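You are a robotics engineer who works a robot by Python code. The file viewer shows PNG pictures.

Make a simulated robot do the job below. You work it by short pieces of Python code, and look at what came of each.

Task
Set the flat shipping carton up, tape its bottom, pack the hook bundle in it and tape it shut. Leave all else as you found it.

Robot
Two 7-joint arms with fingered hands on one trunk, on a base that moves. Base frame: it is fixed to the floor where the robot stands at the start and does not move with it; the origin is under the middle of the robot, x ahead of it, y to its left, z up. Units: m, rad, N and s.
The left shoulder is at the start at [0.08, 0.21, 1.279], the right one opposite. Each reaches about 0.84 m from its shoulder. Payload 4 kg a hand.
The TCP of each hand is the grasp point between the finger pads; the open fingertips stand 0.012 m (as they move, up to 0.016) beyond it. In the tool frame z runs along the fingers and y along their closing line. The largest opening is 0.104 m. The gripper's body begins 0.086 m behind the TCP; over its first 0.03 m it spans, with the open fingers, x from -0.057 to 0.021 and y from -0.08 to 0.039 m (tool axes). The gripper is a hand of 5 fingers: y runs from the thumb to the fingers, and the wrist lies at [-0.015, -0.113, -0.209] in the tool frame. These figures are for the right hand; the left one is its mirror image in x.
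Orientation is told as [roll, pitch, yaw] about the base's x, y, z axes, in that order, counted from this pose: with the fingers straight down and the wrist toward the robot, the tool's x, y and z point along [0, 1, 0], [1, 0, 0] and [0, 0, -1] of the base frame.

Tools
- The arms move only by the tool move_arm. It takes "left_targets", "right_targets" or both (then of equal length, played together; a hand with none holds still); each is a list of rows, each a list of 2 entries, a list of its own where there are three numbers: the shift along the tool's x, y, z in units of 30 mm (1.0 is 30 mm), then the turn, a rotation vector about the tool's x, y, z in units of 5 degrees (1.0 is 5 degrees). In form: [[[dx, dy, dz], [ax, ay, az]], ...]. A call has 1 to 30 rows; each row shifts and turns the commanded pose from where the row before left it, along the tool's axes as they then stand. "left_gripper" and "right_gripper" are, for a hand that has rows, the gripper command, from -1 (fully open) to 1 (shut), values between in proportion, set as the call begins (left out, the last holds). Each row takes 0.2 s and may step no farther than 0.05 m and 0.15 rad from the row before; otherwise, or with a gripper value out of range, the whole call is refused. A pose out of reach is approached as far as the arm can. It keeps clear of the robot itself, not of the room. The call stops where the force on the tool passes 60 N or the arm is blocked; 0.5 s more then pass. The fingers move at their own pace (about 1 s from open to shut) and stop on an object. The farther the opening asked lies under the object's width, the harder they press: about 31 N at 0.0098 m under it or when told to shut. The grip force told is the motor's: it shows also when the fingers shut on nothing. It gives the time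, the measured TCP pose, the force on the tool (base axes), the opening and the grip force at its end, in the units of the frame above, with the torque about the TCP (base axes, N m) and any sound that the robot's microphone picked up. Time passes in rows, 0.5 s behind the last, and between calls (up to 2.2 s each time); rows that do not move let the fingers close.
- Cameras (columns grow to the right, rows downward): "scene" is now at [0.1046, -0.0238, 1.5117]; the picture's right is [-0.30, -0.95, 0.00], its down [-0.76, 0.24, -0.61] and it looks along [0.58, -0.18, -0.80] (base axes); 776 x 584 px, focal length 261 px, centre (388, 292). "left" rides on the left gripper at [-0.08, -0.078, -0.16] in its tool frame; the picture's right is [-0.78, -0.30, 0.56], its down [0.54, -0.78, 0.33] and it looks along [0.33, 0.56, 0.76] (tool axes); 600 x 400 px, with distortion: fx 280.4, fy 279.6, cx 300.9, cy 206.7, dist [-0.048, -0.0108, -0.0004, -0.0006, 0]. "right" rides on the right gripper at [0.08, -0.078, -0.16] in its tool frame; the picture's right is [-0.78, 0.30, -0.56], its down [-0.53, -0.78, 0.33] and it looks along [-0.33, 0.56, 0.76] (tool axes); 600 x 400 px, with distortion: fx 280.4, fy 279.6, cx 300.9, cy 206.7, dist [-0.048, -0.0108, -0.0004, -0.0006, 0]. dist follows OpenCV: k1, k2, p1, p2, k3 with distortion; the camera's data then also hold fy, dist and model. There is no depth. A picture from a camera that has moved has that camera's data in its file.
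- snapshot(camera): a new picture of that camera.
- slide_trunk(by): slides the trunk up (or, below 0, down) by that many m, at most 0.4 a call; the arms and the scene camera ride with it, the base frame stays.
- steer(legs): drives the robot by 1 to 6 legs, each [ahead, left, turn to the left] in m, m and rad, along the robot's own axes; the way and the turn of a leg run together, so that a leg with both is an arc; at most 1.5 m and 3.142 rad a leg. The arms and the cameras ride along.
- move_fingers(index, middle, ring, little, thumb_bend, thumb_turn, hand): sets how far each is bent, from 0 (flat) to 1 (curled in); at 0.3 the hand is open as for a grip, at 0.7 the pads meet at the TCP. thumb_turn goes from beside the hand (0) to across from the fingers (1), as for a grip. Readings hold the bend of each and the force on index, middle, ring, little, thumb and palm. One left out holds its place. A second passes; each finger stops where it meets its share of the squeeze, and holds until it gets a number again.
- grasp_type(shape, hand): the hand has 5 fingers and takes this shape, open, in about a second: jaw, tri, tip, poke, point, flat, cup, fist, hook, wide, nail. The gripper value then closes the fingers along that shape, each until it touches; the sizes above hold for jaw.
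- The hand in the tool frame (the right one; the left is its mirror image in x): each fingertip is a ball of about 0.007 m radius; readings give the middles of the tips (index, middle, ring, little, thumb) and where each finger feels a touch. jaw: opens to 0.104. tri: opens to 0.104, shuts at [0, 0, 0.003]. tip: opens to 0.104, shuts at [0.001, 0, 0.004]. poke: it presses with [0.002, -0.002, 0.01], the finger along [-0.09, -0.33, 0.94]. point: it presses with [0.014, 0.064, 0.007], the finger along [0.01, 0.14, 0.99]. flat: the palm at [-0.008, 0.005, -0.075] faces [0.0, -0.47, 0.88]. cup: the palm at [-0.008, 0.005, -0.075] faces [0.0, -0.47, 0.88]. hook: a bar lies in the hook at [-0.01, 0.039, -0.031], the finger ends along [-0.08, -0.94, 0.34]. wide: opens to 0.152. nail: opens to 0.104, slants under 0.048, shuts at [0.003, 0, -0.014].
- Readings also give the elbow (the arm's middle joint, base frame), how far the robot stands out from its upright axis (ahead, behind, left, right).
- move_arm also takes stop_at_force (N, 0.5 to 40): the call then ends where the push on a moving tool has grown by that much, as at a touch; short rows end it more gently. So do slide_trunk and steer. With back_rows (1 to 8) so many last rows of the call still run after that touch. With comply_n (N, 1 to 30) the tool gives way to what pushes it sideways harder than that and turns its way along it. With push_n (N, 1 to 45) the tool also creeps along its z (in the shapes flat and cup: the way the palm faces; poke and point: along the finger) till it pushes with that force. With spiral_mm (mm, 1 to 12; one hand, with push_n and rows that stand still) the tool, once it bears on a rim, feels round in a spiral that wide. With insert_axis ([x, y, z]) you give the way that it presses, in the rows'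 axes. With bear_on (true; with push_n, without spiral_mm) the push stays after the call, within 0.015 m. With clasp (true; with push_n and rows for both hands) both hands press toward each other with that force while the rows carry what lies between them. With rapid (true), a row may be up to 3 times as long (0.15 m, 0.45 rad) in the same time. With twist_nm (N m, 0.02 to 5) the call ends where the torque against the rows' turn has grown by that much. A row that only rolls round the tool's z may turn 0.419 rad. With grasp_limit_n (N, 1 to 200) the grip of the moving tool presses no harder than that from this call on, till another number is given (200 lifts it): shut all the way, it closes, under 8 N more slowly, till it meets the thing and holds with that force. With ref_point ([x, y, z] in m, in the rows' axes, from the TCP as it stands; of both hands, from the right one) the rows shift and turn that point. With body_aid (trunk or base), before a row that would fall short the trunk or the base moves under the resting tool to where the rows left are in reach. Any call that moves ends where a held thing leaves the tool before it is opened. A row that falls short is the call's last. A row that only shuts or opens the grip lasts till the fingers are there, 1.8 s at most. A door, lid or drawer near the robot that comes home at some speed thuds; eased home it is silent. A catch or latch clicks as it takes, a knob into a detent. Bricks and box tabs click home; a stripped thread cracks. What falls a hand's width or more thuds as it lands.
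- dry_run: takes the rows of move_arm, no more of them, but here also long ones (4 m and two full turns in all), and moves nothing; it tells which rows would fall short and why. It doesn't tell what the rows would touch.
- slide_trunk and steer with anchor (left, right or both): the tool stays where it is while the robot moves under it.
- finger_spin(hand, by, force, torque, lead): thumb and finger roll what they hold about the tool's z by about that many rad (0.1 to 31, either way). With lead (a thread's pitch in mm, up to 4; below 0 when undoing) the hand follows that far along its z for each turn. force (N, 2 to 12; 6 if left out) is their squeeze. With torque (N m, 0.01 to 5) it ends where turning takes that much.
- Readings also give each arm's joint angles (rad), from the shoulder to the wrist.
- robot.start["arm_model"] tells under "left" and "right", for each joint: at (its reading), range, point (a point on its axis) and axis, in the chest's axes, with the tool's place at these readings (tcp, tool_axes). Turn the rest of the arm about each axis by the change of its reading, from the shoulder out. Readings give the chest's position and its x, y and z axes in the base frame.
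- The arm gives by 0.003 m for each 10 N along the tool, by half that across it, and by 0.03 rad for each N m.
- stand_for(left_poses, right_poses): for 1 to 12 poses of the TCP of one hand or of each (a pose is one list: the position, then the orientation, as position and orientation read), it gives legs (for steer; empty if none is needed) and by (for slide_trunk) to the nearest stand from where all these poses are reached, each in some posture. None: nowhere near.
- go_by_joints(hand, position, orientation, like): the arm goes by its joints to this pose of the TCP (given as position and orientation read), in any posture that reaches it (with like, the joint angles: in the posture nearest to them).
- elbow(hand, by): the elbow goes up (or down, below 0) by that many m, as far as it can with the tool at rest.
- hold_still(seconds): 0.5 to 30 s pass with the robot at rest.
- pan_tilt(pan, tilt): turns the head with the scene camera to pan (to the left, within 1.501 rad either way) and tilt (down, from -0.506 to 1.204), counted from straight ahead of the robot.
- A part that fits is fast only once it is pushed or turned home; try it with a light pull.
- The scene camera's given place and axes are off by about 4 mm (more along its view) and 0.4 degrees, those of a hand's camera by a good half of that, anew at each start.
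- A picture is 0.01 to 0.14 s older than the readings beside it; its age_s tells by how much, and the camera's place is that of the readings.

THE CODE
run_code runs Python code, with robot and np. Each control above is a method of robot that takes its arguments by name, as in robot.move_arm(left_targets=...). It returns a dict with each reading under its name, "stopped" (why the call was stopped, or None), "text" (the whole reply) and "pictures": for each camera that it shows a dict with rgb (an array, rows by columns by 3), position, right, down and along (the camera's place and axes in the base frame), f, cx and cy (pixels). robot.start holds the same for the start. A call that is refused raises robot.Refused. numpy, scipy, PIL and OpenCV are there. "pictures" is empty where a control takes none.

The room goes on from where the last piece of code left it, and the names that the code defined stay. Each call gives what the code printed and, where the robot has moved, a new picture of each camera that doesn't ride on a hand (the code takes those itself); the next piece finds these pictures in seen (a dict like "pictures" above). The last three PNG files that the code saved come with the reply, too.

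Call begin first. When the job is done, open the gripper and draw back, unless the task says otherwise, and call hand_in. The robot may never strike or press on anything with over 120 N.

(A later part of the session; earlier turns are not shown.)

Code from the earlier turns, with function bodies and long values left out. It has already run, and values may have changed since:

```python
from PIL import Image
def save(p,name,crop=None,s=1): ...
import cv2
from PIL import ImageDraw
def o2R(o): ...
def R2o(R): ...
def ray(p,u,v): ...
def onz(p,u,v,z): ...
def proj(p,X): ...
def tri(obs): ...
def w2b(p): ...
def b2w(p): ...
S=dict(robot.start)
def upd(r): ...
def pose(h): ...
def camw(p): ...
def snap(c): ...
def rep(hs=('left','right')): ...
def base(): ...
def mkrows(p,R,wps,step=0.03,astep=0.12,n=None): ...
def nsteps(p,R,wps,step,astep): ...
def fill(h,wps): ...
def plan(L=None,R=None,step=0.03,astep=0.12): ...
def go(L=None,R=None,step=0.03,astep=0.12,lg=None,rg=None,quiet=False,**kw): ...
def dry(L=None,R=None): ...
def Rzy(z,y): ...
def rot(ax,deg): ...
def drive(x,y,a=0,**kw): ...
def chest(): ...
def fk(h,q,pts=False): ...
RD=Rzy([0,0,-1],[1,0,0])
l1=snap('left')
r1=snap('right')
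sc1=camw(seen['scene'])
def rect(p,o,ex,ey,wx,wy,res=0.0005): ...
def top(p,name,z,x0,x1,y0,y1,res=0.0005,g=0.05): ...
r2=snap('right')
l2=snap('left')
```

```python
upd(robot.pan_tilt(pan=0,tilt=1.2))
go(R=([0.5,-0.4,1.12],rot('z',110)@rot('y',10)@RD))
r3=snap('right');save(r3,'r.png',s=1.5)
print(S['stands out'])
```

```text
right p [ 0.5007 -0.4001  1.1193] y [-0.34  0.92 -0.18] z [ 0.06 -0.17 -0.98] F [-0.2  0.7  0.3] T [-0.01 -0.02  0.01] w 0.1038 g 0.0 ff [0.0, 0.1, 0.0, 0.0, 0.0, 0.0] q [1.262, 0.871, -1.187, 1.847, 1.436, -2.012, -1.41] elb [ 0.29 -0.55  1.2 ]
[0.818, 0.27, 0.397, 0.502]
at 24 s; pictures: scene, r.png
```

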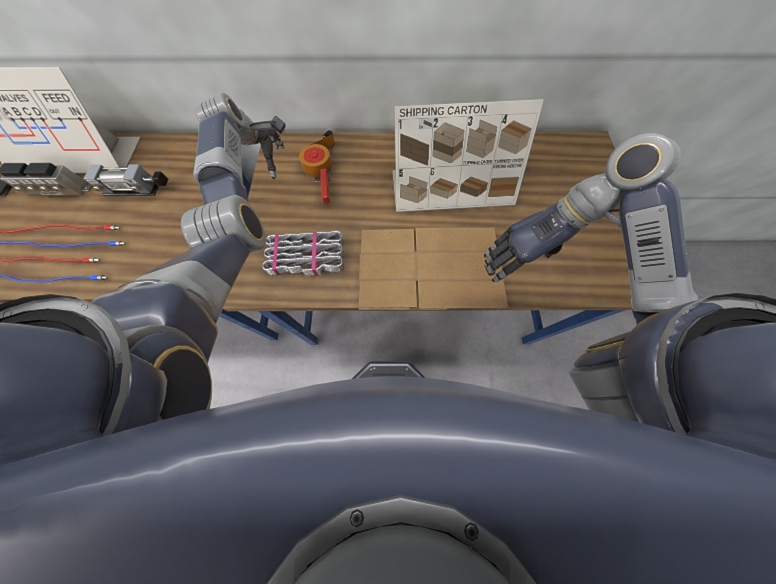

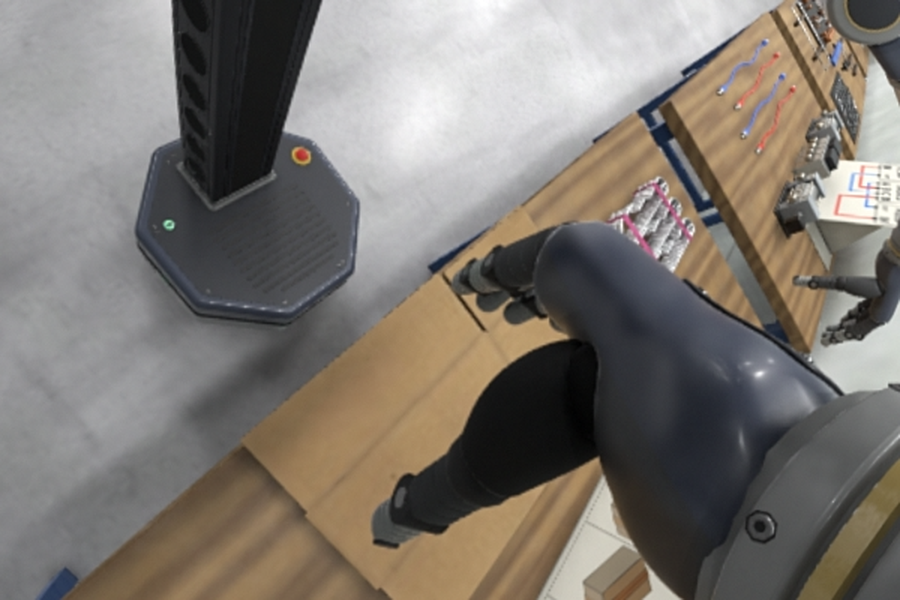

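```python
go(L=([0.8,0.15,1.1],RD),R=([0.45,-0.5,1.13],RD))
upd(robot.pan_tilt(pan=0.2,tilt=0.85))
drive(0.29,-0.14)
go(L=([1.0,0.2,1.05],rot('y',10)@RD))
l3=snap('left');save(l3,'l.png',s=2)
```

```text
left p [0.7988 0.1477 1.0985] y [1. 0. 0.] z [ 0.  0. -1.] F [ 0.5 -0.1 -0.1] T [ 0.03 -0.02 -0.01] w 0.1039 g 0.1 ff [0.0, 0.1, 0.1, 0.0, 0.0, 0.0] q [0.096, 0.737, 0.124, 1.272, 0.044, -1.37, -0.202] elb [0.42 0.1  1.17]
right p [ 0.4503 -0.5011  1.1307] y [ 1. -0. -0.] z [-0.  0. -1.] F [ 0.2 -0.  -0.4] T [-0.01  0.03  0.01] w 0.1038 g 0.0 ff [0.1, 0.1, 0.1, 0.0, 0.0, 0.0] q [1.787, 0.194, -0.752, 2.278, 0.726, -1.923, -0.588] elb [ 0.21 -0.37  1.11]
base [ 0.2923 -0.1412 -0.005 ] None
left p [1.0007 0.2036 1.0481] y [ 0.98 -0.01 -0.17] z [-0.17 -0.   -0.98] F [ 0.7  0.3 -0.8] T [-0.01  0.01  0.01] w 0.1039 g 0.1 ff [0.0, 0.0, 0.0, 0.0, 0.0, 0.1] q [0.241, 1.185, 0.122, 0.349, 0.038, -1.079, -0.328] elb [0.63 0.13 1.27]
at 33 s; pictures: scene, l.png
```

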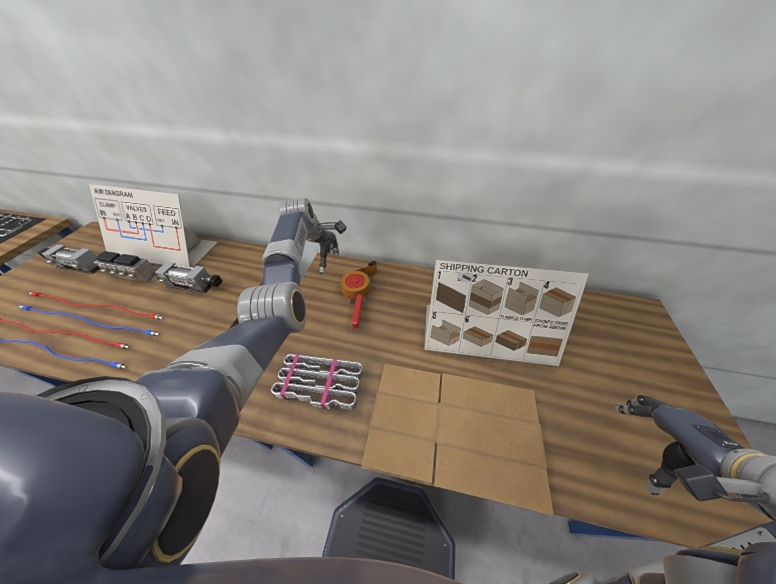

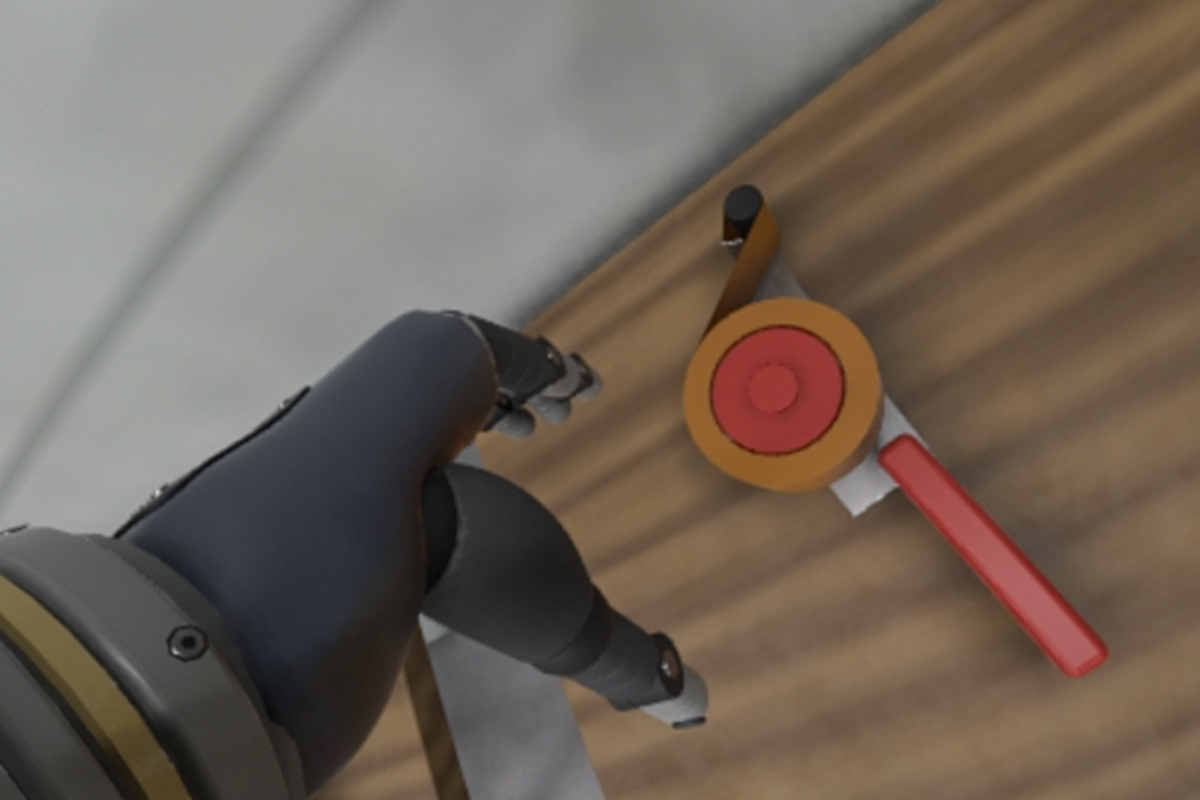

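```python
print('hub',tri([(l1,598/2,205/2),(l2,719/2,279/2),(l3,772/2,388/2)]))
print('roller top',tri([(l1,603/2,110/2),(l2,707/2,142/2),(l3,743/2,203/2)]))
print('handle end',tri([(l1,763/2,333/2),(l2,999/2,490/2),(l3,1084/2,657/2)]))
print('handle root',tri([(l1,672/2,235/2),(l2,828/2,325/2),(l3,897/2,450/2)]))
print('plate corner',tri([(l1,661/2,302/2),(l2,800/2,408/2),(l3,855/2,517/2)]))
upd(robot.slide_trunk(by=-0.03))
upd(robot.pan_tilt(pan=0,tilt=0.9))
dry(L=([1.05,0.2,0.985],rot('y',-5)@RD))
```

```text
hub (array([1.0523, 0.1435, 0.9219]), [0.0004, 0.0016, 0.0012])
roller top (array([1.164 , 0.0989, 0.9173]), [0.0007, 0.0013, 0.0006])
handle end (array([0.8759, 0.0919, 0.8958]), [0.0013, 0.0024, 0.0013])
handle root (array([0.9953, 0.1084, 0.8996]), [0.0005, 0.0015, 0.0014])
plate corner (array([0.9784, 0.1473, 0.8635]), [0.0004, 0.0013, 0.001])
every row is in reach
left fingertips at the last pose, as now bent (base frame): [[1.121, -0.094, 0.986], [1.127, -0.078, 0.985], [1.132, -0.062, 0.989], [1.131, -0.046, 1.008], [1.01, -0.059, 0.977]]
at 35 s; pictures: scene
```

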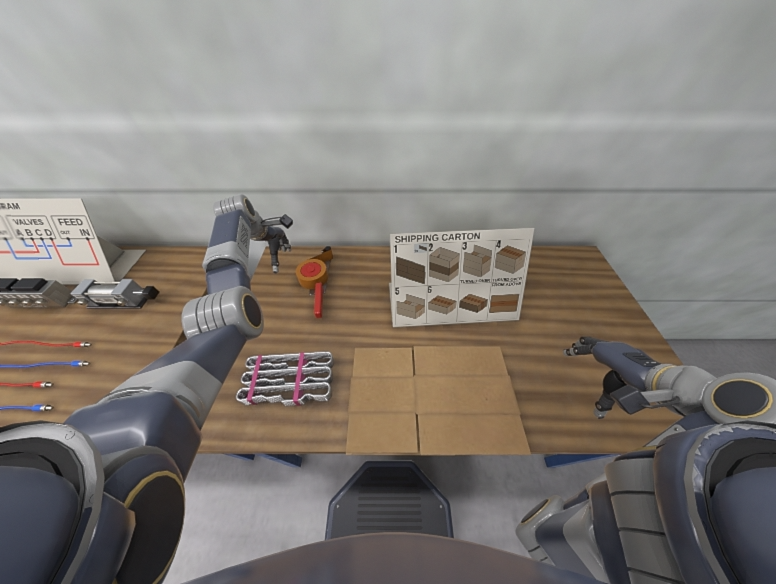

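```python
go(L=([1.07,0.27,0.96],rot('z',-35)@rot('y',-12)@RD),step=0.02)
l4=snap('left');save(l4,'l.png',s=2)
uv=proj(l4,[1.16,0.1,0.9])[0];print(uv)
save(l4,'a.png',(int(uv[0]-60),int(uv[1]-50),int(uv[0]+60),int(uv[1]+50)),8)
top(l3,'b.png',0.917,0.85,1.22,0.0,0.25,res=0.0003)
```

```text
left p [1.0157 0.2187 1.004 ] y [ 0.99 -0.15 -0.08] z [-0.08 -0.01 -1.  ] F [-0.7  1.3 -0.2] T [ 0.01 -0.02 -0.02] w 0.1039 g 0.1 ff [0.1, 0.1, 0.0, 0.0, 0.0, 0.0] q [0.309, 1.278, 0.194, 0.087, 0.154, -0.885, -0.621] elb [0.64 0.15 1.27]
[368.0499 109.2549]
at 36 s; pictures: scene, l.png, a.png, b.png
```

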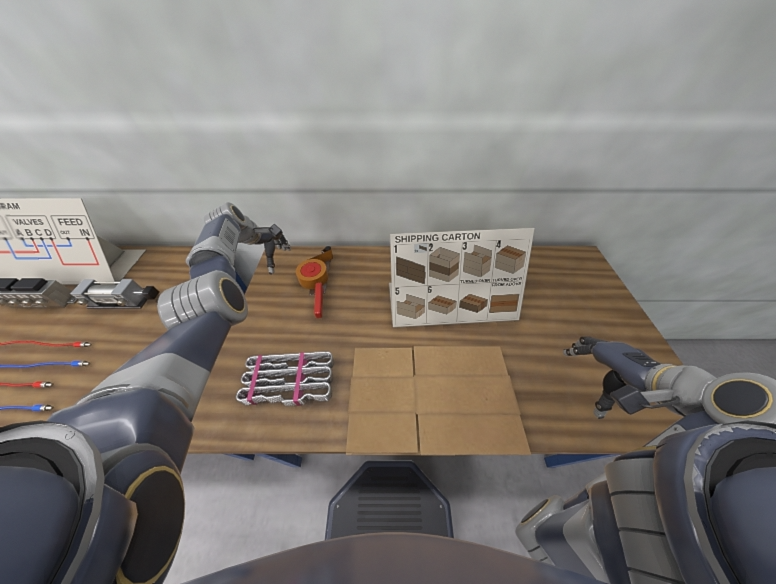

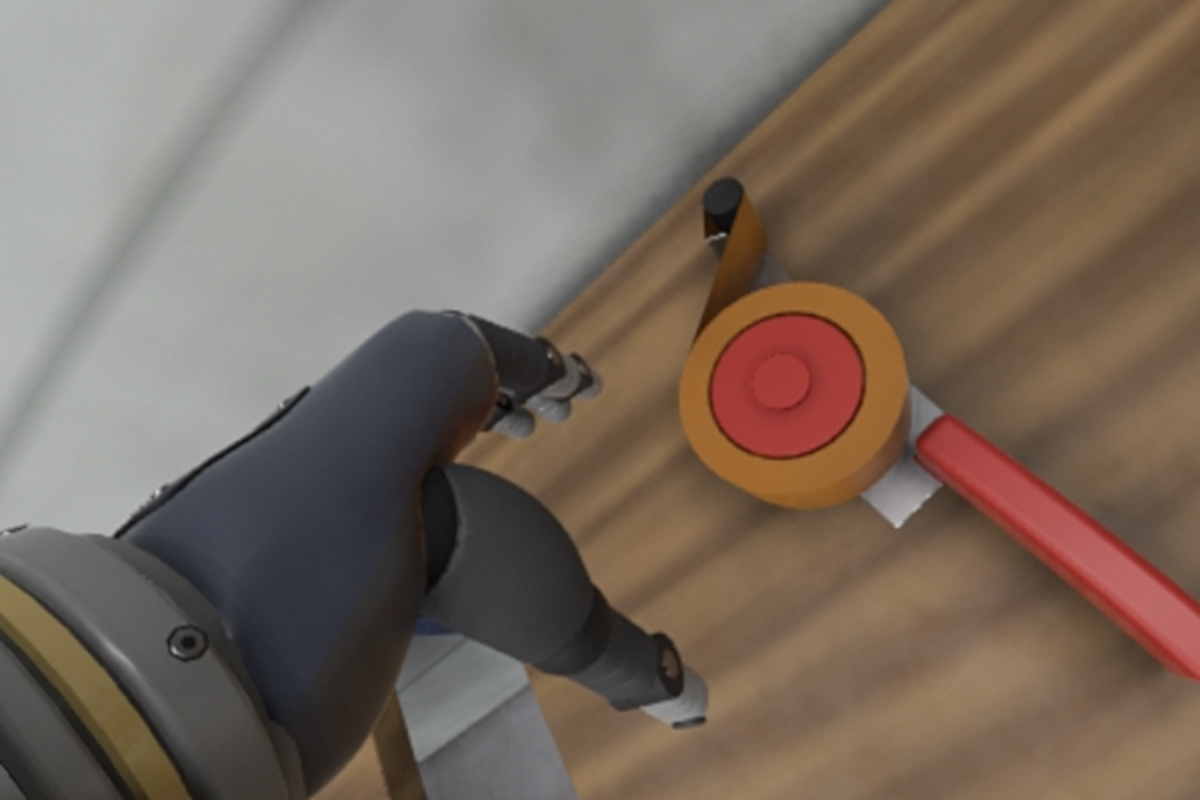

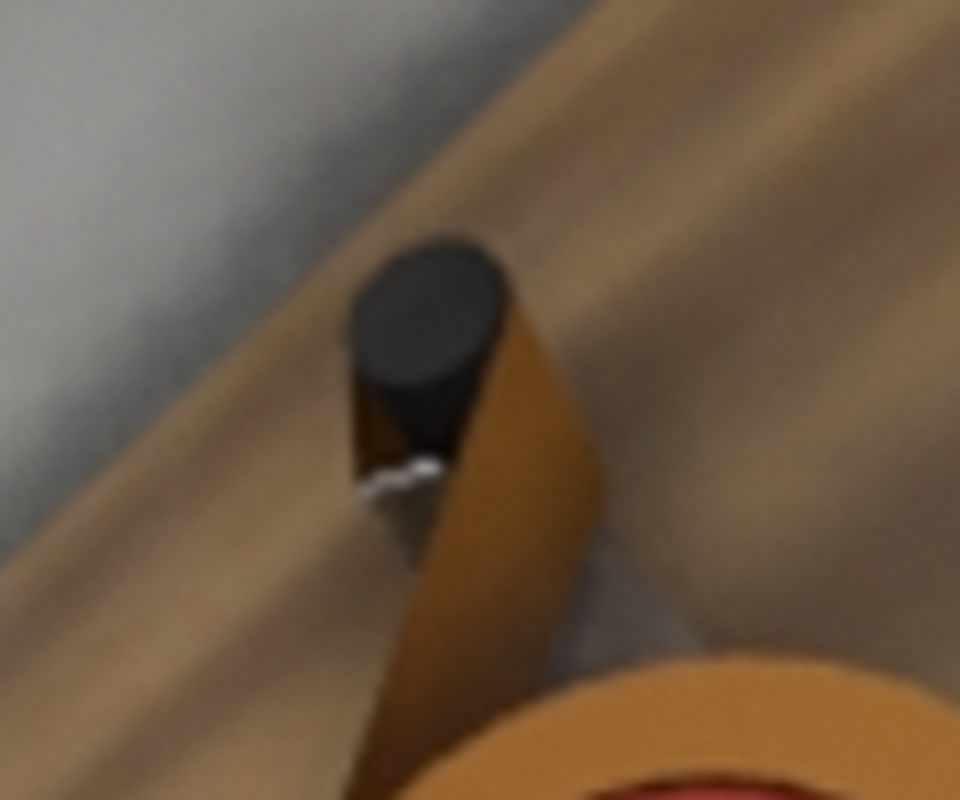

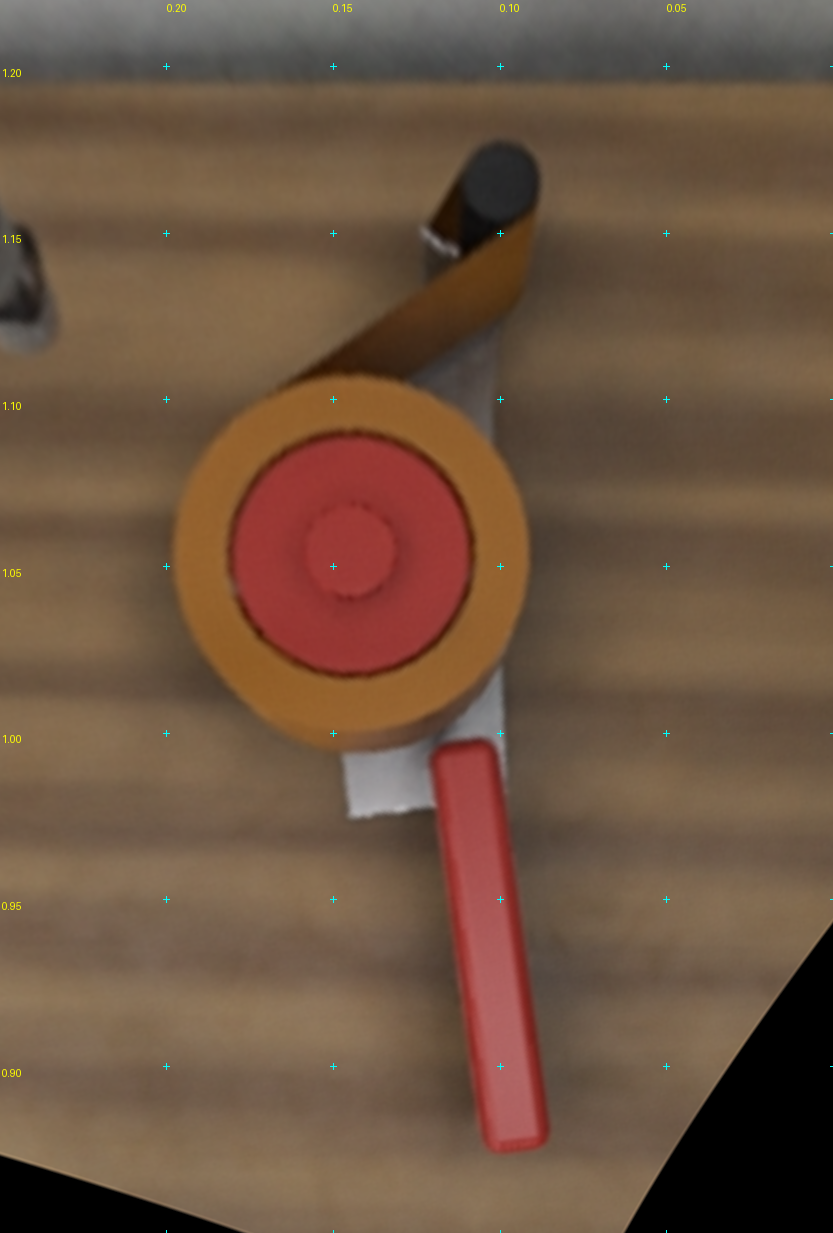

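```python
print([l for l in S['text'].split('\n') if l.split(':')[0] not in robot.start])
KN=set(robot.start.keys())
def rep(hs=('left','right')):
    if isinstance(hs,str): hs=[hs]
    for h in hs:
        p,R=pose(h)
        print(h,'p',p,'y',R[:,1].round(2),'z',R[:,2].round(2),'F',b2w(S[h+'_wrist_force']).round(1),'T',b2w(S[h+'_wrist_torque']).round(2),'w',S[h+'_gripper_width'],'g',S[h+'_grasp_force'],'ff',S[h+'_finger forces'],'q',np.round(S[h+'_joint angles'],2),'elb',b2w(S[h+'_elbow']).round(2))
    if S.get('stopped'): print('STOPPED',S['stopped'])
    for ln in S['text'].split('\n'):
        if ln.split(':')[0] not in KN and ln.strip(): print('  |',ln)
go(L=([0.8,0.15,1.1],RD))
drive(0.0,-0.26)
upd(robot.slide_trunk(by=-0.08))
go(L=([0.42,-0.05,1.05],RD),R=([0.4,-0.5,1.05],RD))
```

```text
['left hand out of reach, approached as far as the arm can: row 2 (row 2: joint 4 at its end (1 is at the shoulder); short by 0.011 m and 0.052 rad)', "left joints allow a turn about the tool's z of: [0.0, -1.047]"]
left p [0.7995 0.1503 1.0998] y [ 1.   -0.01  0.  ] z [ 0.  0. -1.] F [-0.6  0.6 -0.4] T [-0.05  0.05  0.01] w 0.1039 g 0.1 ff [0.1, 0.0, 0.0, 0.0, 0.0, 0.0] q [ 0.13  0.47  0.2   1.84  0.12 -1.68 -0.3 ] elb [0.49 0.08 1.1 ]
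  | left joints allow a turn about the tool's z of: [3.316, -3.491]
base [ 0.0027 -0.2605  0.    ] None
left p [ 0.4195 -0.0485  1.0499] y [ 1. -0.  0.] z [-0. -0. -1.] F [-0.  -0.2 -0.1] T [-0.02 -0.03  0.  ] w 0.1039 g 0.1 ff [0.1, 0.0, 0.1, 0.0, 0.1, 0.0] q [-0.02  0.31  0.11  2.25  0.03 -1.91 -0.08] elb [ 0.16 -0.05  1.  ]
right p [ 0.3989 -0.4986  1.0513] y [ 1. -0. -0.] z [-0. -0. -1.] F [-0.7  0.7 -0.2] T [ 0.   -0.05 -0.01] w 0.1038 g 0.0 ff [0.0, 0.0, 0.0, 0.0, 0.0, 0.1] q [ 1.09  0.44 -0.98  2.31  0.39 -1.85  0.22] elb [ 0.13 -0.58  1.02]
  | left joints allow a turn about the tool's z of: [4.014, -3.84]
  | right joints allow a turn about the tool's z of: [0.349, -4.014]
at 46 s; pictures: scene
```

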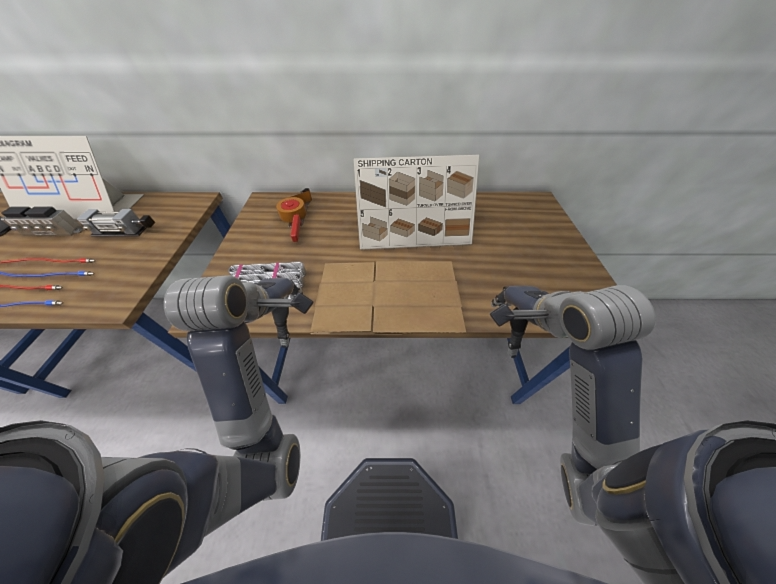

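```python
def rep(hs=('left','right')):
    if isinstance(hs,str): hs=[hs]
    for h in hs:
        p,R=pose(h)
        print(h,'p',p,'y',R[:,1].round(2),'z',R[:,2].round(2),'F',b2w(S[h+'_wrist_force']).round(1),'T',b2w(S[h+'_wrist_torque']).round(2),'w',S[h+'_gripper_width'],'g',S[h+'_grasp_force'],'ff',S[h+'_finger forces'],'q',np.round(S[h+'_joint angles'],2),'elb',b2w(S[h+'_elbow']).round(2))
    if S.get('stopped'): print('STOPPED',S['stopped'])
    for ln in S['text'].split('\n'):
        if ln.split(':')[0] not in KN and ln.strip() and 'joints allow a turn' not in ln: print('  |',ln)
upd(robot.slide_trunk(by=-0.08))
go(R=([0.45,-0.42,0.98],rot('y',-70)@RD))
go(R=([0.44,-0.42,0.915],rot('y',-70)@RD))
r4=snap('right');save(r4,'r.png',s=2)
im=rect(r4,[0.487,-0.0,0.9],[0,-1,0],[0,0,-1],0.52,0.07,0.0003);Image.fromarray(im).save('a.png')
```

```text
right p [ 0.4493 -0.4192  0.9801] y [0.35 0.   0.94] z [ 0.94 -0.   -0.35] F [-0.6 -0.7  0.4] T [0.01 0.03 0.01] w 0.1038 g 0.2 ff [0.0, 0.0, 0.1, 0.0, 0.1, 0.1] q [-0.16 -0.52 -0.06  1.97  0.44  0.46 -0.49] elb [-0.08 -0.5   0.96]
right p [ 0.4422 -0.4202  0.9162] y [0.34 0.   0.94] z [ 0.94  0.   -0.34] F [0.9 0.  0.6] T [ 0.01  0.01 -0.01] w 0.1038 g 0.0 ff [0.0, 0.1, 0.0, 0.0, 0.1, 0.0] q [-0.23 -0.51 -0.02  1.74  0.38  0.68 -0.39] elb [-0.07 -0.51  0.96]
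at 52 s; pictures: scene, r.png, a.png
```

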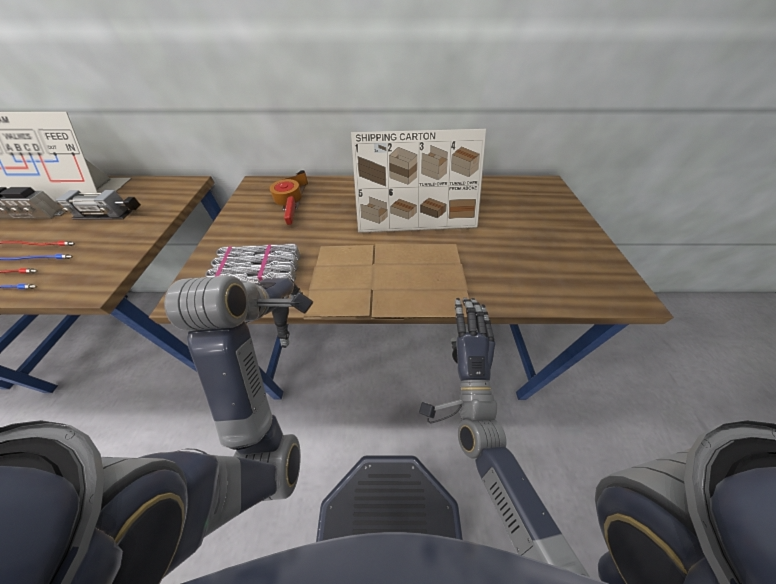

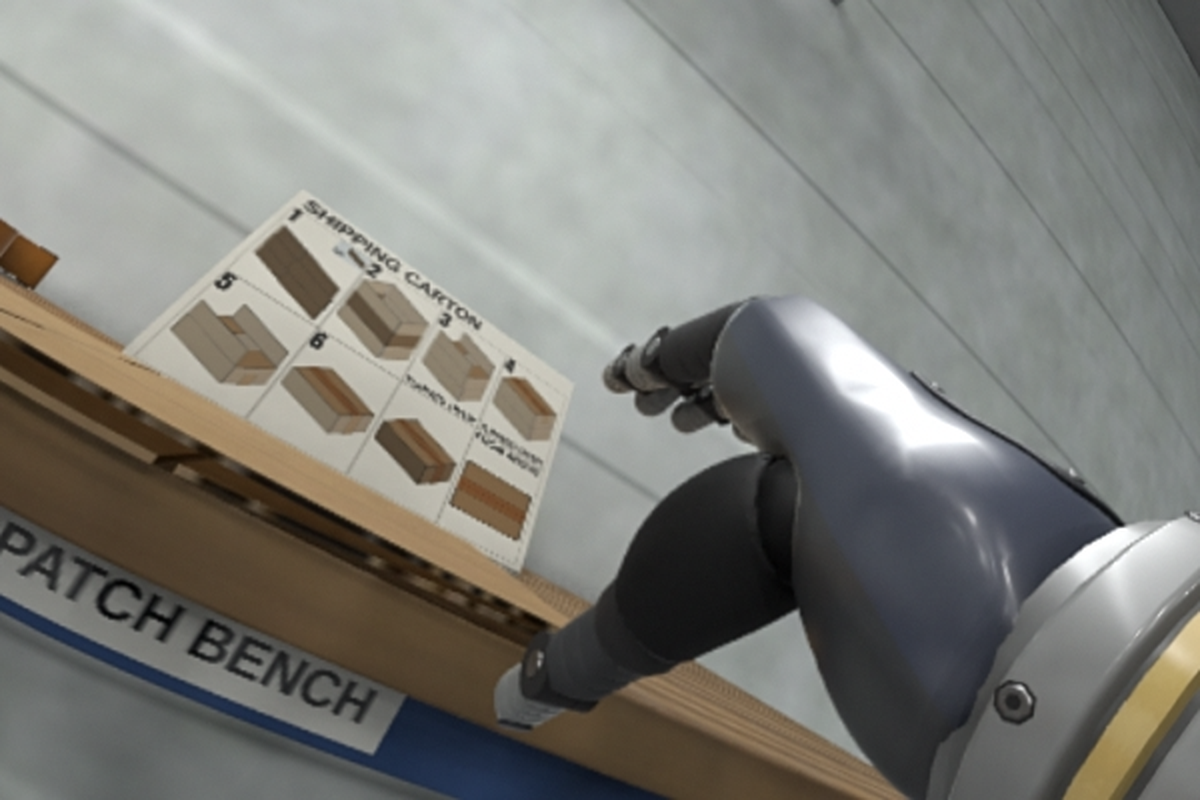

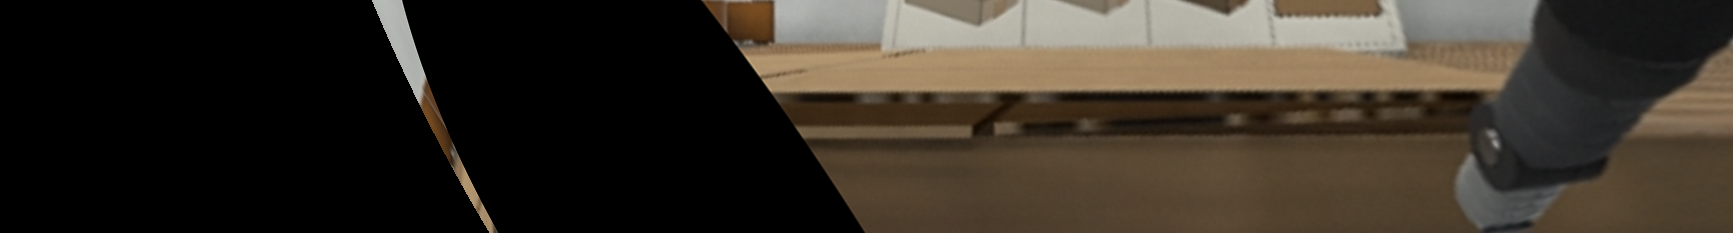

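```python
go(R=([0.42,-0.47,1.0],rot('y',-60)@RD),quiet=True)
upd(robot.slide_trunk(by=0.14))
go(L=([0.5,-0.02,1.1],RD),R=([0.5,-0.52,1.1],RD))
for sh in('flat','cup','point','poke','wide','hook','tri','jaw'):
    upd(robot.grasp_type(shape=sh,hand='right')); print(sh,S['right_bend'],S['right_fingertips'])
    if sh=='flat': save(snap('right'),'r.png',s=1.5); save(snap('scene'),'a.png',(400,200,700,450),3)
```

```text
left p [ 0.4973 -0.0207  1.1001] y [ 1.  0. -0.] z [-0.  0. -1.] F [-0.1 -0.1  0.2] T [-0.    0.01  0.01] w 0.1039 g 0.1 ff [0.0, 0.0, 0.0, 0.0, 0.1, 0.0] q [ 0.03  0.47  0.14  1.95  0.04 -1.77 -0.15] elb [ 0.2  -0.05  1.07]
right p [ 0.4989 -0.52    1.1008] y [ 1. -0. -0.] z [-0. -0. -1.] F [ 0.3 -0.2  0. ] T [-0.   -0.03  0.03] w 0.1038 g 0.1 ff [0.1, 0.0, 0.0, 0.0, 0.0, 0.0] q [ 0.17  0.47  0.05  1.93  0.11 -1.77 -0.17] elb [ 0.2  -0.49  1.07]
flat [0.01, 0.02, 0.03, 0.07, 0.34, 0.1] [[0.0117, 0.094, -0.0212], [-0.0108, 0.1027, -0.0158], [-0.032, 0.0946, -0.0219], [-0.0534, 0.071, -0.0292], [0.0477, 0.0527, -0.0455]]
cup [0.0, 0.0, 0.0, 0.0, 0.33, 0.21] [[0.0187, 0.0991, -0.0286], [-0.0083, 0.1088, -0.0231], [-0.0378, 0.1009, -0.0284], [-0.0631, 0.074, -0.036], [0.052, 0.0429, -0.0356]]
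point [0.26, 0.99, 0.97, 0.96, 1.0, 0.6] [[0.0134, 0.0663, -0.0021], [-0.0101, -0.0071, -0.0552], [-0.0242, -0.0107, -0.0587], [-0.0398, -0.0109, -0.0607], [0.0175, 0.0345, -0.0284]]
poke [0.66, 0.92, 0.93, 0.92, 1.0, 0.95] [[0.0003, 0.0067, 0.0055], [-0.0091, -0.0027, -0.0449], [-0.0241, -0.0072, -0.0523], [-0.0384, -0.0084, -0.0558], [0.0098, 0.0016, -0.0391]]
wide [0.15, 0.17, 0.17, 0.11, 0.0, 1.0] [[0.0059, 0.0804, -0.0129], [-0.0112, 0.0812, -0.0116], [-0.0283, 0.0784, -0.0134], [-0.046, 0.071, -0.0301], [0.0002, -0.0804, -0.0095]]
hook [0.55, 0.49, 0.55, 0.64, 0.32, 0.12] [[0.0082, 0.0361, -0.0153], [-0.0101, 0.0405, -0.0079], [-0.0283, 0.0329, -0.0156], [-0.0467, 0.0239, -0.0288], [0.0483, 0.0495, -0.0426]]
tri [0.32, 0.31, 0.92, 0.94, 0.34, 0.94] [[0.009, 0.0559, 0.004], [-0.0091, 0.0578, 0.004], [-0.0255, -0.0058, -0.0515], [-0.0362, -0.0087, -0.058], [0.0064, -0.0559, 0.0033]]
jaw [0.33, 0.3, 0.36, 0.4, 0.35, 0.97] [[0.0056, 0.0538, 0.0042], [-0.0106, 0.0593, 0.0043], [-0.0261, 0.0523, 0.0027], [-0.0434, 0.0479, -0.0151], [-0.0009, -0.0589, 0.0004]]
at 68 s; pictures: scene, r.png, a.png
```

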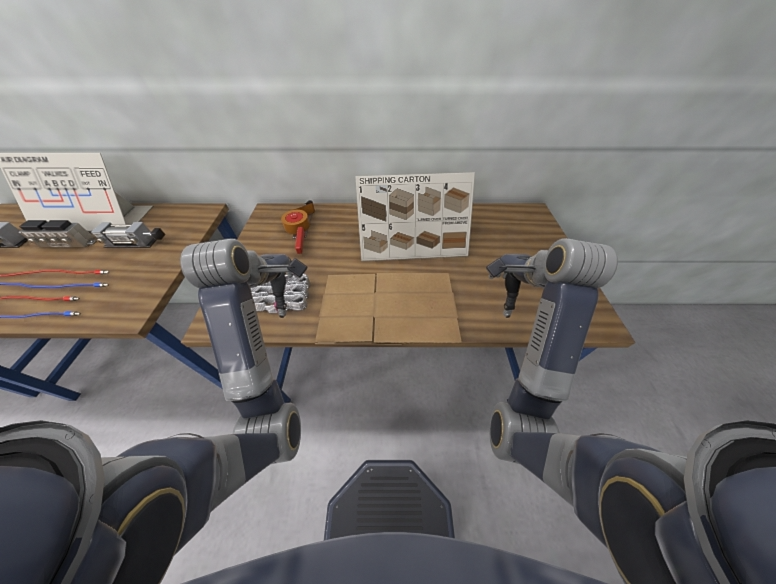

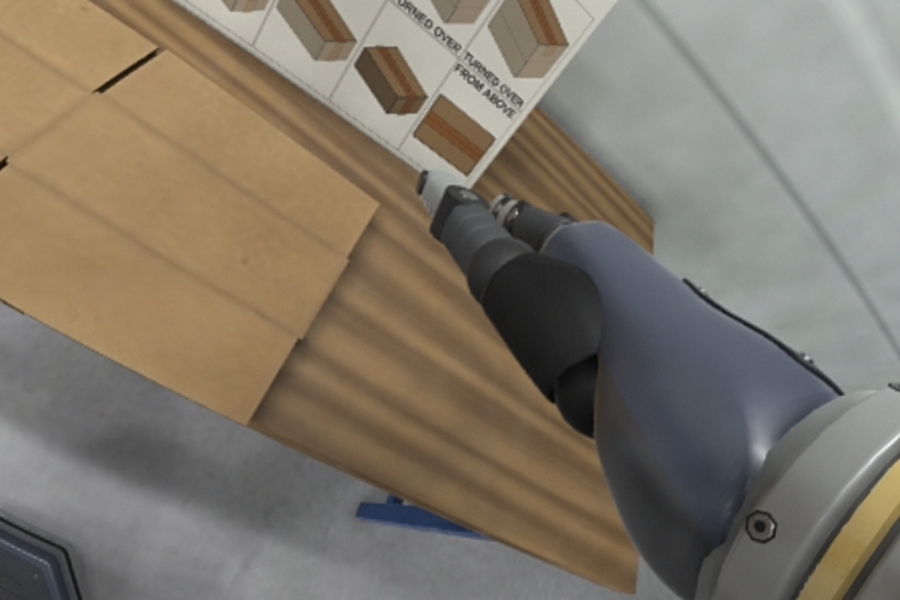

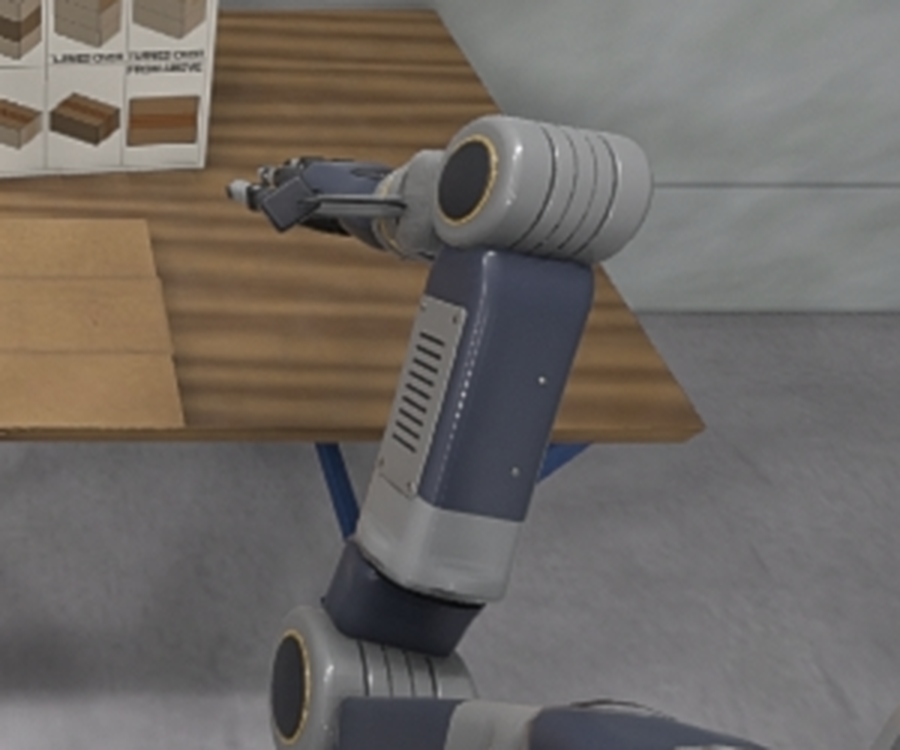

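```python
def tips(h):
    p,R=pose(h); return p+np.array(S[h+'_fingertips'])@R.T
for h in('left','right'):
    upd(robot.grasp_type(shape='flat',hand=h))
    upd(robot.move_fingers(index=0.08,middle=0.14,ring=0.09,little=0.1,hand=h))
    print(S[h+'_bend'],S[h+'_fingertips'])
drive(0.12,-0.26)
RL=rot('z',-90)@rot('y',5)@RD; RR=rot('z',90)@rot('y',5)@RD
def at(pt,R,off): return (np.array(pt,float)-R@np.array(off,float),R)
offL=np.mean(S['left_fingertips'][:3],0);offR=np.mean(S['right_fingertips'][:3],0)
dry(L=at([0.628,-0.015,0.95],RL,offL),R=at([0.628,-0.51,0.95],RR,offR))
```

```text
[0.07, 0.14, 0.09, 0.09, 0.33, 0.06] [[-0.0096, 0.0865, -0.0156], [0.0112, 0.0863, -0.0037], [0.0315, 0.0876, -0.013], [0.0522, 0.0699, -0.0298], [-0.0411, 0.0569, -0.0471]]
[0.08, 0.14, 0.09, 0.1, 0.72, 0.06] [[0.0097, 0.087, -0.0139], [-0.0108, 0.0859, -0.0042], [-0.031, 0.0884, -0.0154], [-0.0522, 0.0698, -0.0288], [0.0398, 0.0562, -0.0459]]
base [ 0.1197 -0.2579  0.004 ] None
every row is in reach
left fingertips at the last pose, as now bent (base frame): [[0.584, -0.169, 0.955], [0.604, -0.173, 0.944], [0.623, -0.181, 0.954], [0.647, -0.17, 0.971], [0.561, -0.134, 0.989]]
right fingertips at the last pose, as now bent (base frame): [[0.457, -0.648, 0.954], [0.477, -0.655, 0.944], [0.497, -0.657, 0.955], [0.513, -0.68, 0.97], [0.421, -0.668, 0.988]]
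at 75 s; pictures: scene
```

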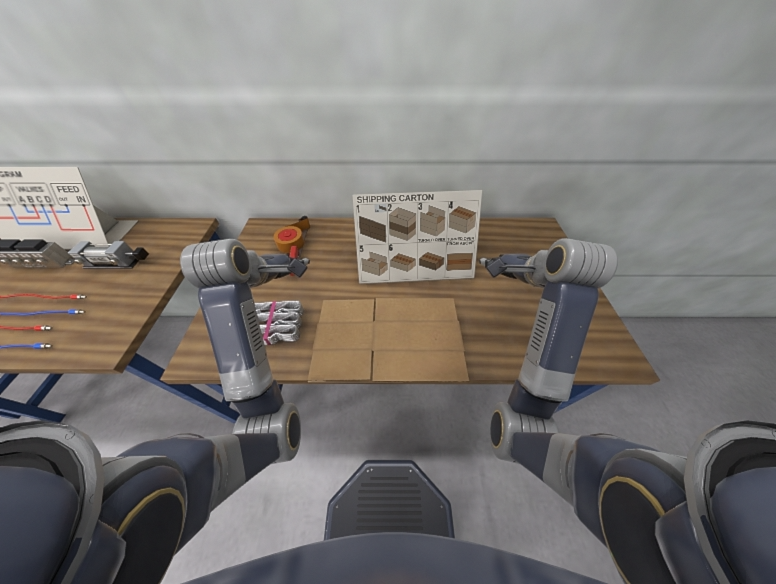

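```python
for h in('left','right'):
    upd(robot.grasp_type(shape='wide',hand=h))
    upd(robot.move_fingers(thumb_bend=0.2,thumb_turn=0.05,hand=h))
    upd(robot.hold_still(seconds=0.6))
    print(S[h+'_bend'],S[h+'_fingertips'])
offL=np.mean(S['left_fingertips'][:3],0);offR=np.mean(S['right_fingertips'][:3],0)
RL=rot('z',-90)@RD; RR=rot('z',90)@RD
go(L=at([0.628,-0.012,0.96],RL,offL),R=at([0.628,-0.51,0.96],RR,offR))
print(tips('left'),tips('right'))
l5=snap('left');r5=snap('right');save(l5,'l.png',s=1.5);save(r5,'r.png',s=1.5)
```

```text
[0.14, 0.16, 0.13, 0.0, 0.29, 0.4] [[-0.006, 0.083, -0.0141], [0.0113, 0.0831, -0.013], [0.0273, 0.0841, -0.0171], [0.046, 0.0756, -0.036], [-0.0819, -0.0602, -0.0337]]
[0.14, 0.16, 0.13, 0.0, 0.3, 0.41] [[0.006, 0.083, -0.0133], [-0.0112, 0.083, -0.0132], [-0.0268, 0.0823, -0.0169], [-0.0463, 0.0787, -0.0377], [0.0818, -0.0605, -0.0346]]
left p [0.6171 0.0721 0.946 ] y [-0.01 -1.    0.  ] z [ 0. -0. -1.] F [-0.5  0.2 -0.4] T [0.   0.   0.02] w 0.1553 g 0.1 ff [0.0, 0.0, 0.0, 0.1, 0.1, 0.0] q [ 0.49  0.76  0.01  0.87  0.59 -1.92 -1.96] elb [0.37 0.04 1.12]
right p [ 0.617 -0.596  0.946] y [-0.  1.  0.] z [ 0.01  0.   -1.  ] F [ 1.   0.1 -0.6] T [-0.04 -0.02 -0.01] w 0.1558 g 0.1 ff [0.0, 0.1, 0.0, 0.1, 0.1, 0.0] q [ 0.55  0.76 -0.07  0.87  0.65 -1.9  -1.94] elb [ 0.36 -0.57  1.12]
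[[ 0.6107 -0.0108  0.9601]
 [ 0.628  -0.011   0.959 ]
 [ 0.644  -0.0121  0.9631]
 [ 0.6634 -0.0039  0.9823]
 [ 0.5103  0.1125  1.0221]] [[ 0.6107 -0.513   0.9593]
 [ 0.6279 -0.513   0.9594]
 [ 0.6435 -0.5137  0.9632]
 [ 0.663  -0.5179  0.9846]
 [ 0.5091 -0.6361  1.0217]]
at 85 s; pictures: scene, l.png, r.png
```

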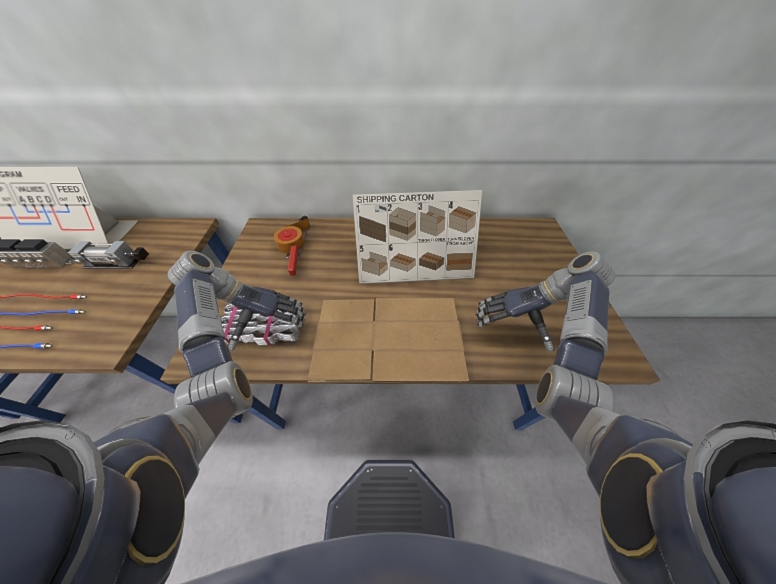

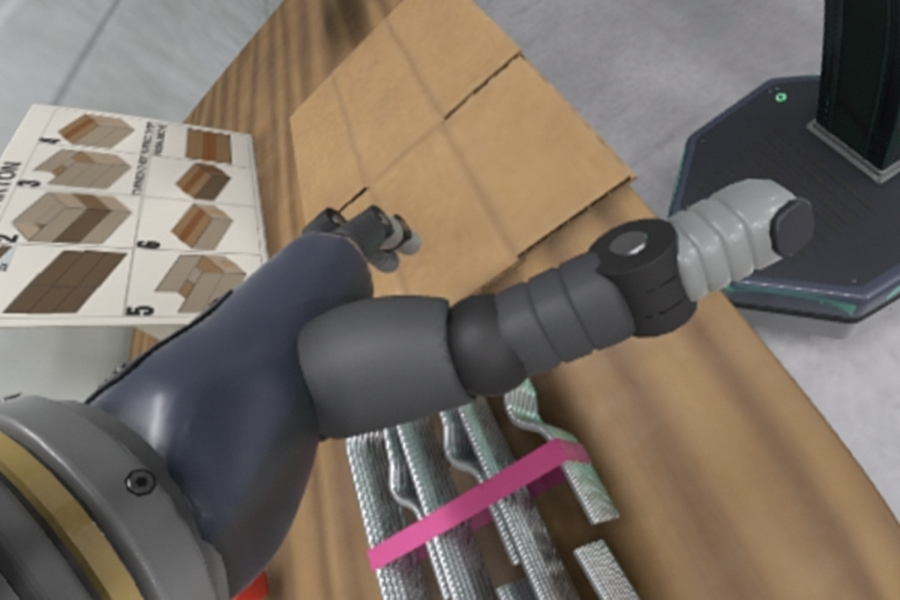

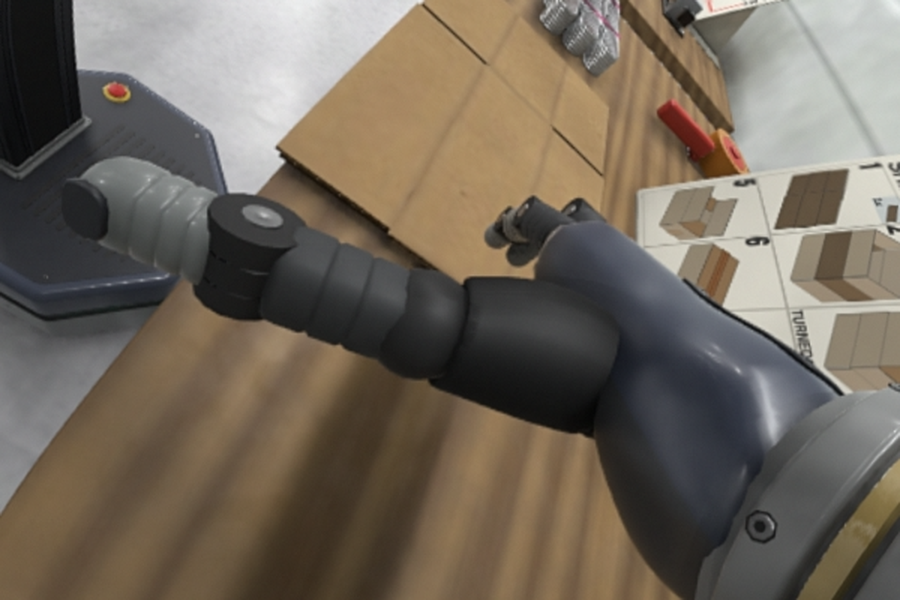

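```python
def rel(h,d,**kw):
    p,R=pose(h); return go(**{('L' if h=='left' else 'R'):(p+np.array(d),R)},**kw)
go(L=at([0.628,-0.014,0.89],RL,offL),R=at([0.628,-0.51,0.89],RR,offR))
for h in('left','right'):
    rel(h,[0,0,-0.03],step=0.003,stop_at_force=2.5)
    print(tips(h))
    rel(h,[0,0,0.002],quiet=True)
l5=snap('left');r5=snap('right');save(l5,'l.png',s=1.5);save(r5,'r.png',s=1.5)
```

```text
left p [0.6177 0.0692 0.872 ] y [ 0.01 -1.    0.  ] z [-0. -0. -1.] F [ 0.2  0.3 -0.6] T [0.   0.   0.01] w 0.1552 g 0.0 ff [0.0, 0.1, 0.0, 0.0, 0.1, 0.1] q [ 0.5   0.76  0.    0.63  0.56 -1.7  -2.08] elb [0.37 0.04 1.12]
right p [ 0.618  -0.5914  0.8739] y [-0.    1.   -0.01] z [-0.01 -0.01 -1.  ] F [-0.1  0.1  0.2] T [-0.01  0.02  0.03] w 0.1558 g 0.1 ff [0.1, 0.0, 0.0, 0.0, 0.1, 0.1] q [ 0.53  0.76 -0.09  0.64  0.62 -1.7  -2.06] elb [ 0.37 -0.57  1.12]
left p [0.6176 0.0677 0.8536] y [ 0.01 -1.    0.  ] z [-0. -0. -1.] F [1.2 0.7 0.1] T [-0.05  0.01  0.  ] w 0.1552 g 0.6 ff [0.0, 0.4, 0.0, 0.0, 0.0, 0.1] q [ 0.49  0.77  0.    0.54  0.56 -1.64 -2.12] elb [0.37 0.04 1.12]
STOPPED stopped in row 10 (left hand): the force on the tool changed by as much as was asked; the commanded pose now lies on the row's line, as far along as the tool got
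  | left_touch: [-, [0.0105, 0.0869, -0.0067], -, -, -]
  | stopped in row 10 (left hand): the force on the tool changed by as much as was asked; the commanded pose now lies on the row's line, as far along as the tool got
[[ 0.6121 -0.0153  0.868 ]
 [ 0.6294 -0.0153  0.8669]
 [ 0.6454 -0.0162  0.871 ]
 [ 0.6648 -0.0077  0.8901]
 [ 0.5106  0.1072  0.93  ]]
right p [ 0.6164 -0.5909  0.8536] y [-0.  1. -0.] z [-0.01 -0.   -1.  ] F [ 0.4 -0.2  0.7] T [ 0.06 -0.02 -0.03] w 0.1558 g 0.5 ff [0.0, 0.5, 0.1, 0.0, 0.0, 0.0] q [ 0.53  0.77 -0.09  0.55  0.62 -1.64 -2.1 ] elb [ 0.37 -0.57  1.12]
STOPPED stopped in row 10 (right hand): the force on the tool changed by as much as was asked; the commanded pose now lies on the row's line, as far along as the tool got
  | right_touch: [-, [-0.0127, 0.0864, -0.0074], -, -, -]
  | stopped in row 10 (right hand): the force on the tool changed by as much as was asked; the commanded pose now lies on the row's line, as far along as the tool got
[[ 0.6104 -0.5078  0.8666]
 [ 0.6275 -0.508   0.8667]
 [ 0.6432 -0.5085  0.87  ]
 [ 0.663  -0.5127  0.8912]
 [ 0.5096 -0.6305  0.931 ]]
at 92 s; pictures: scene, l.png, r.png
```

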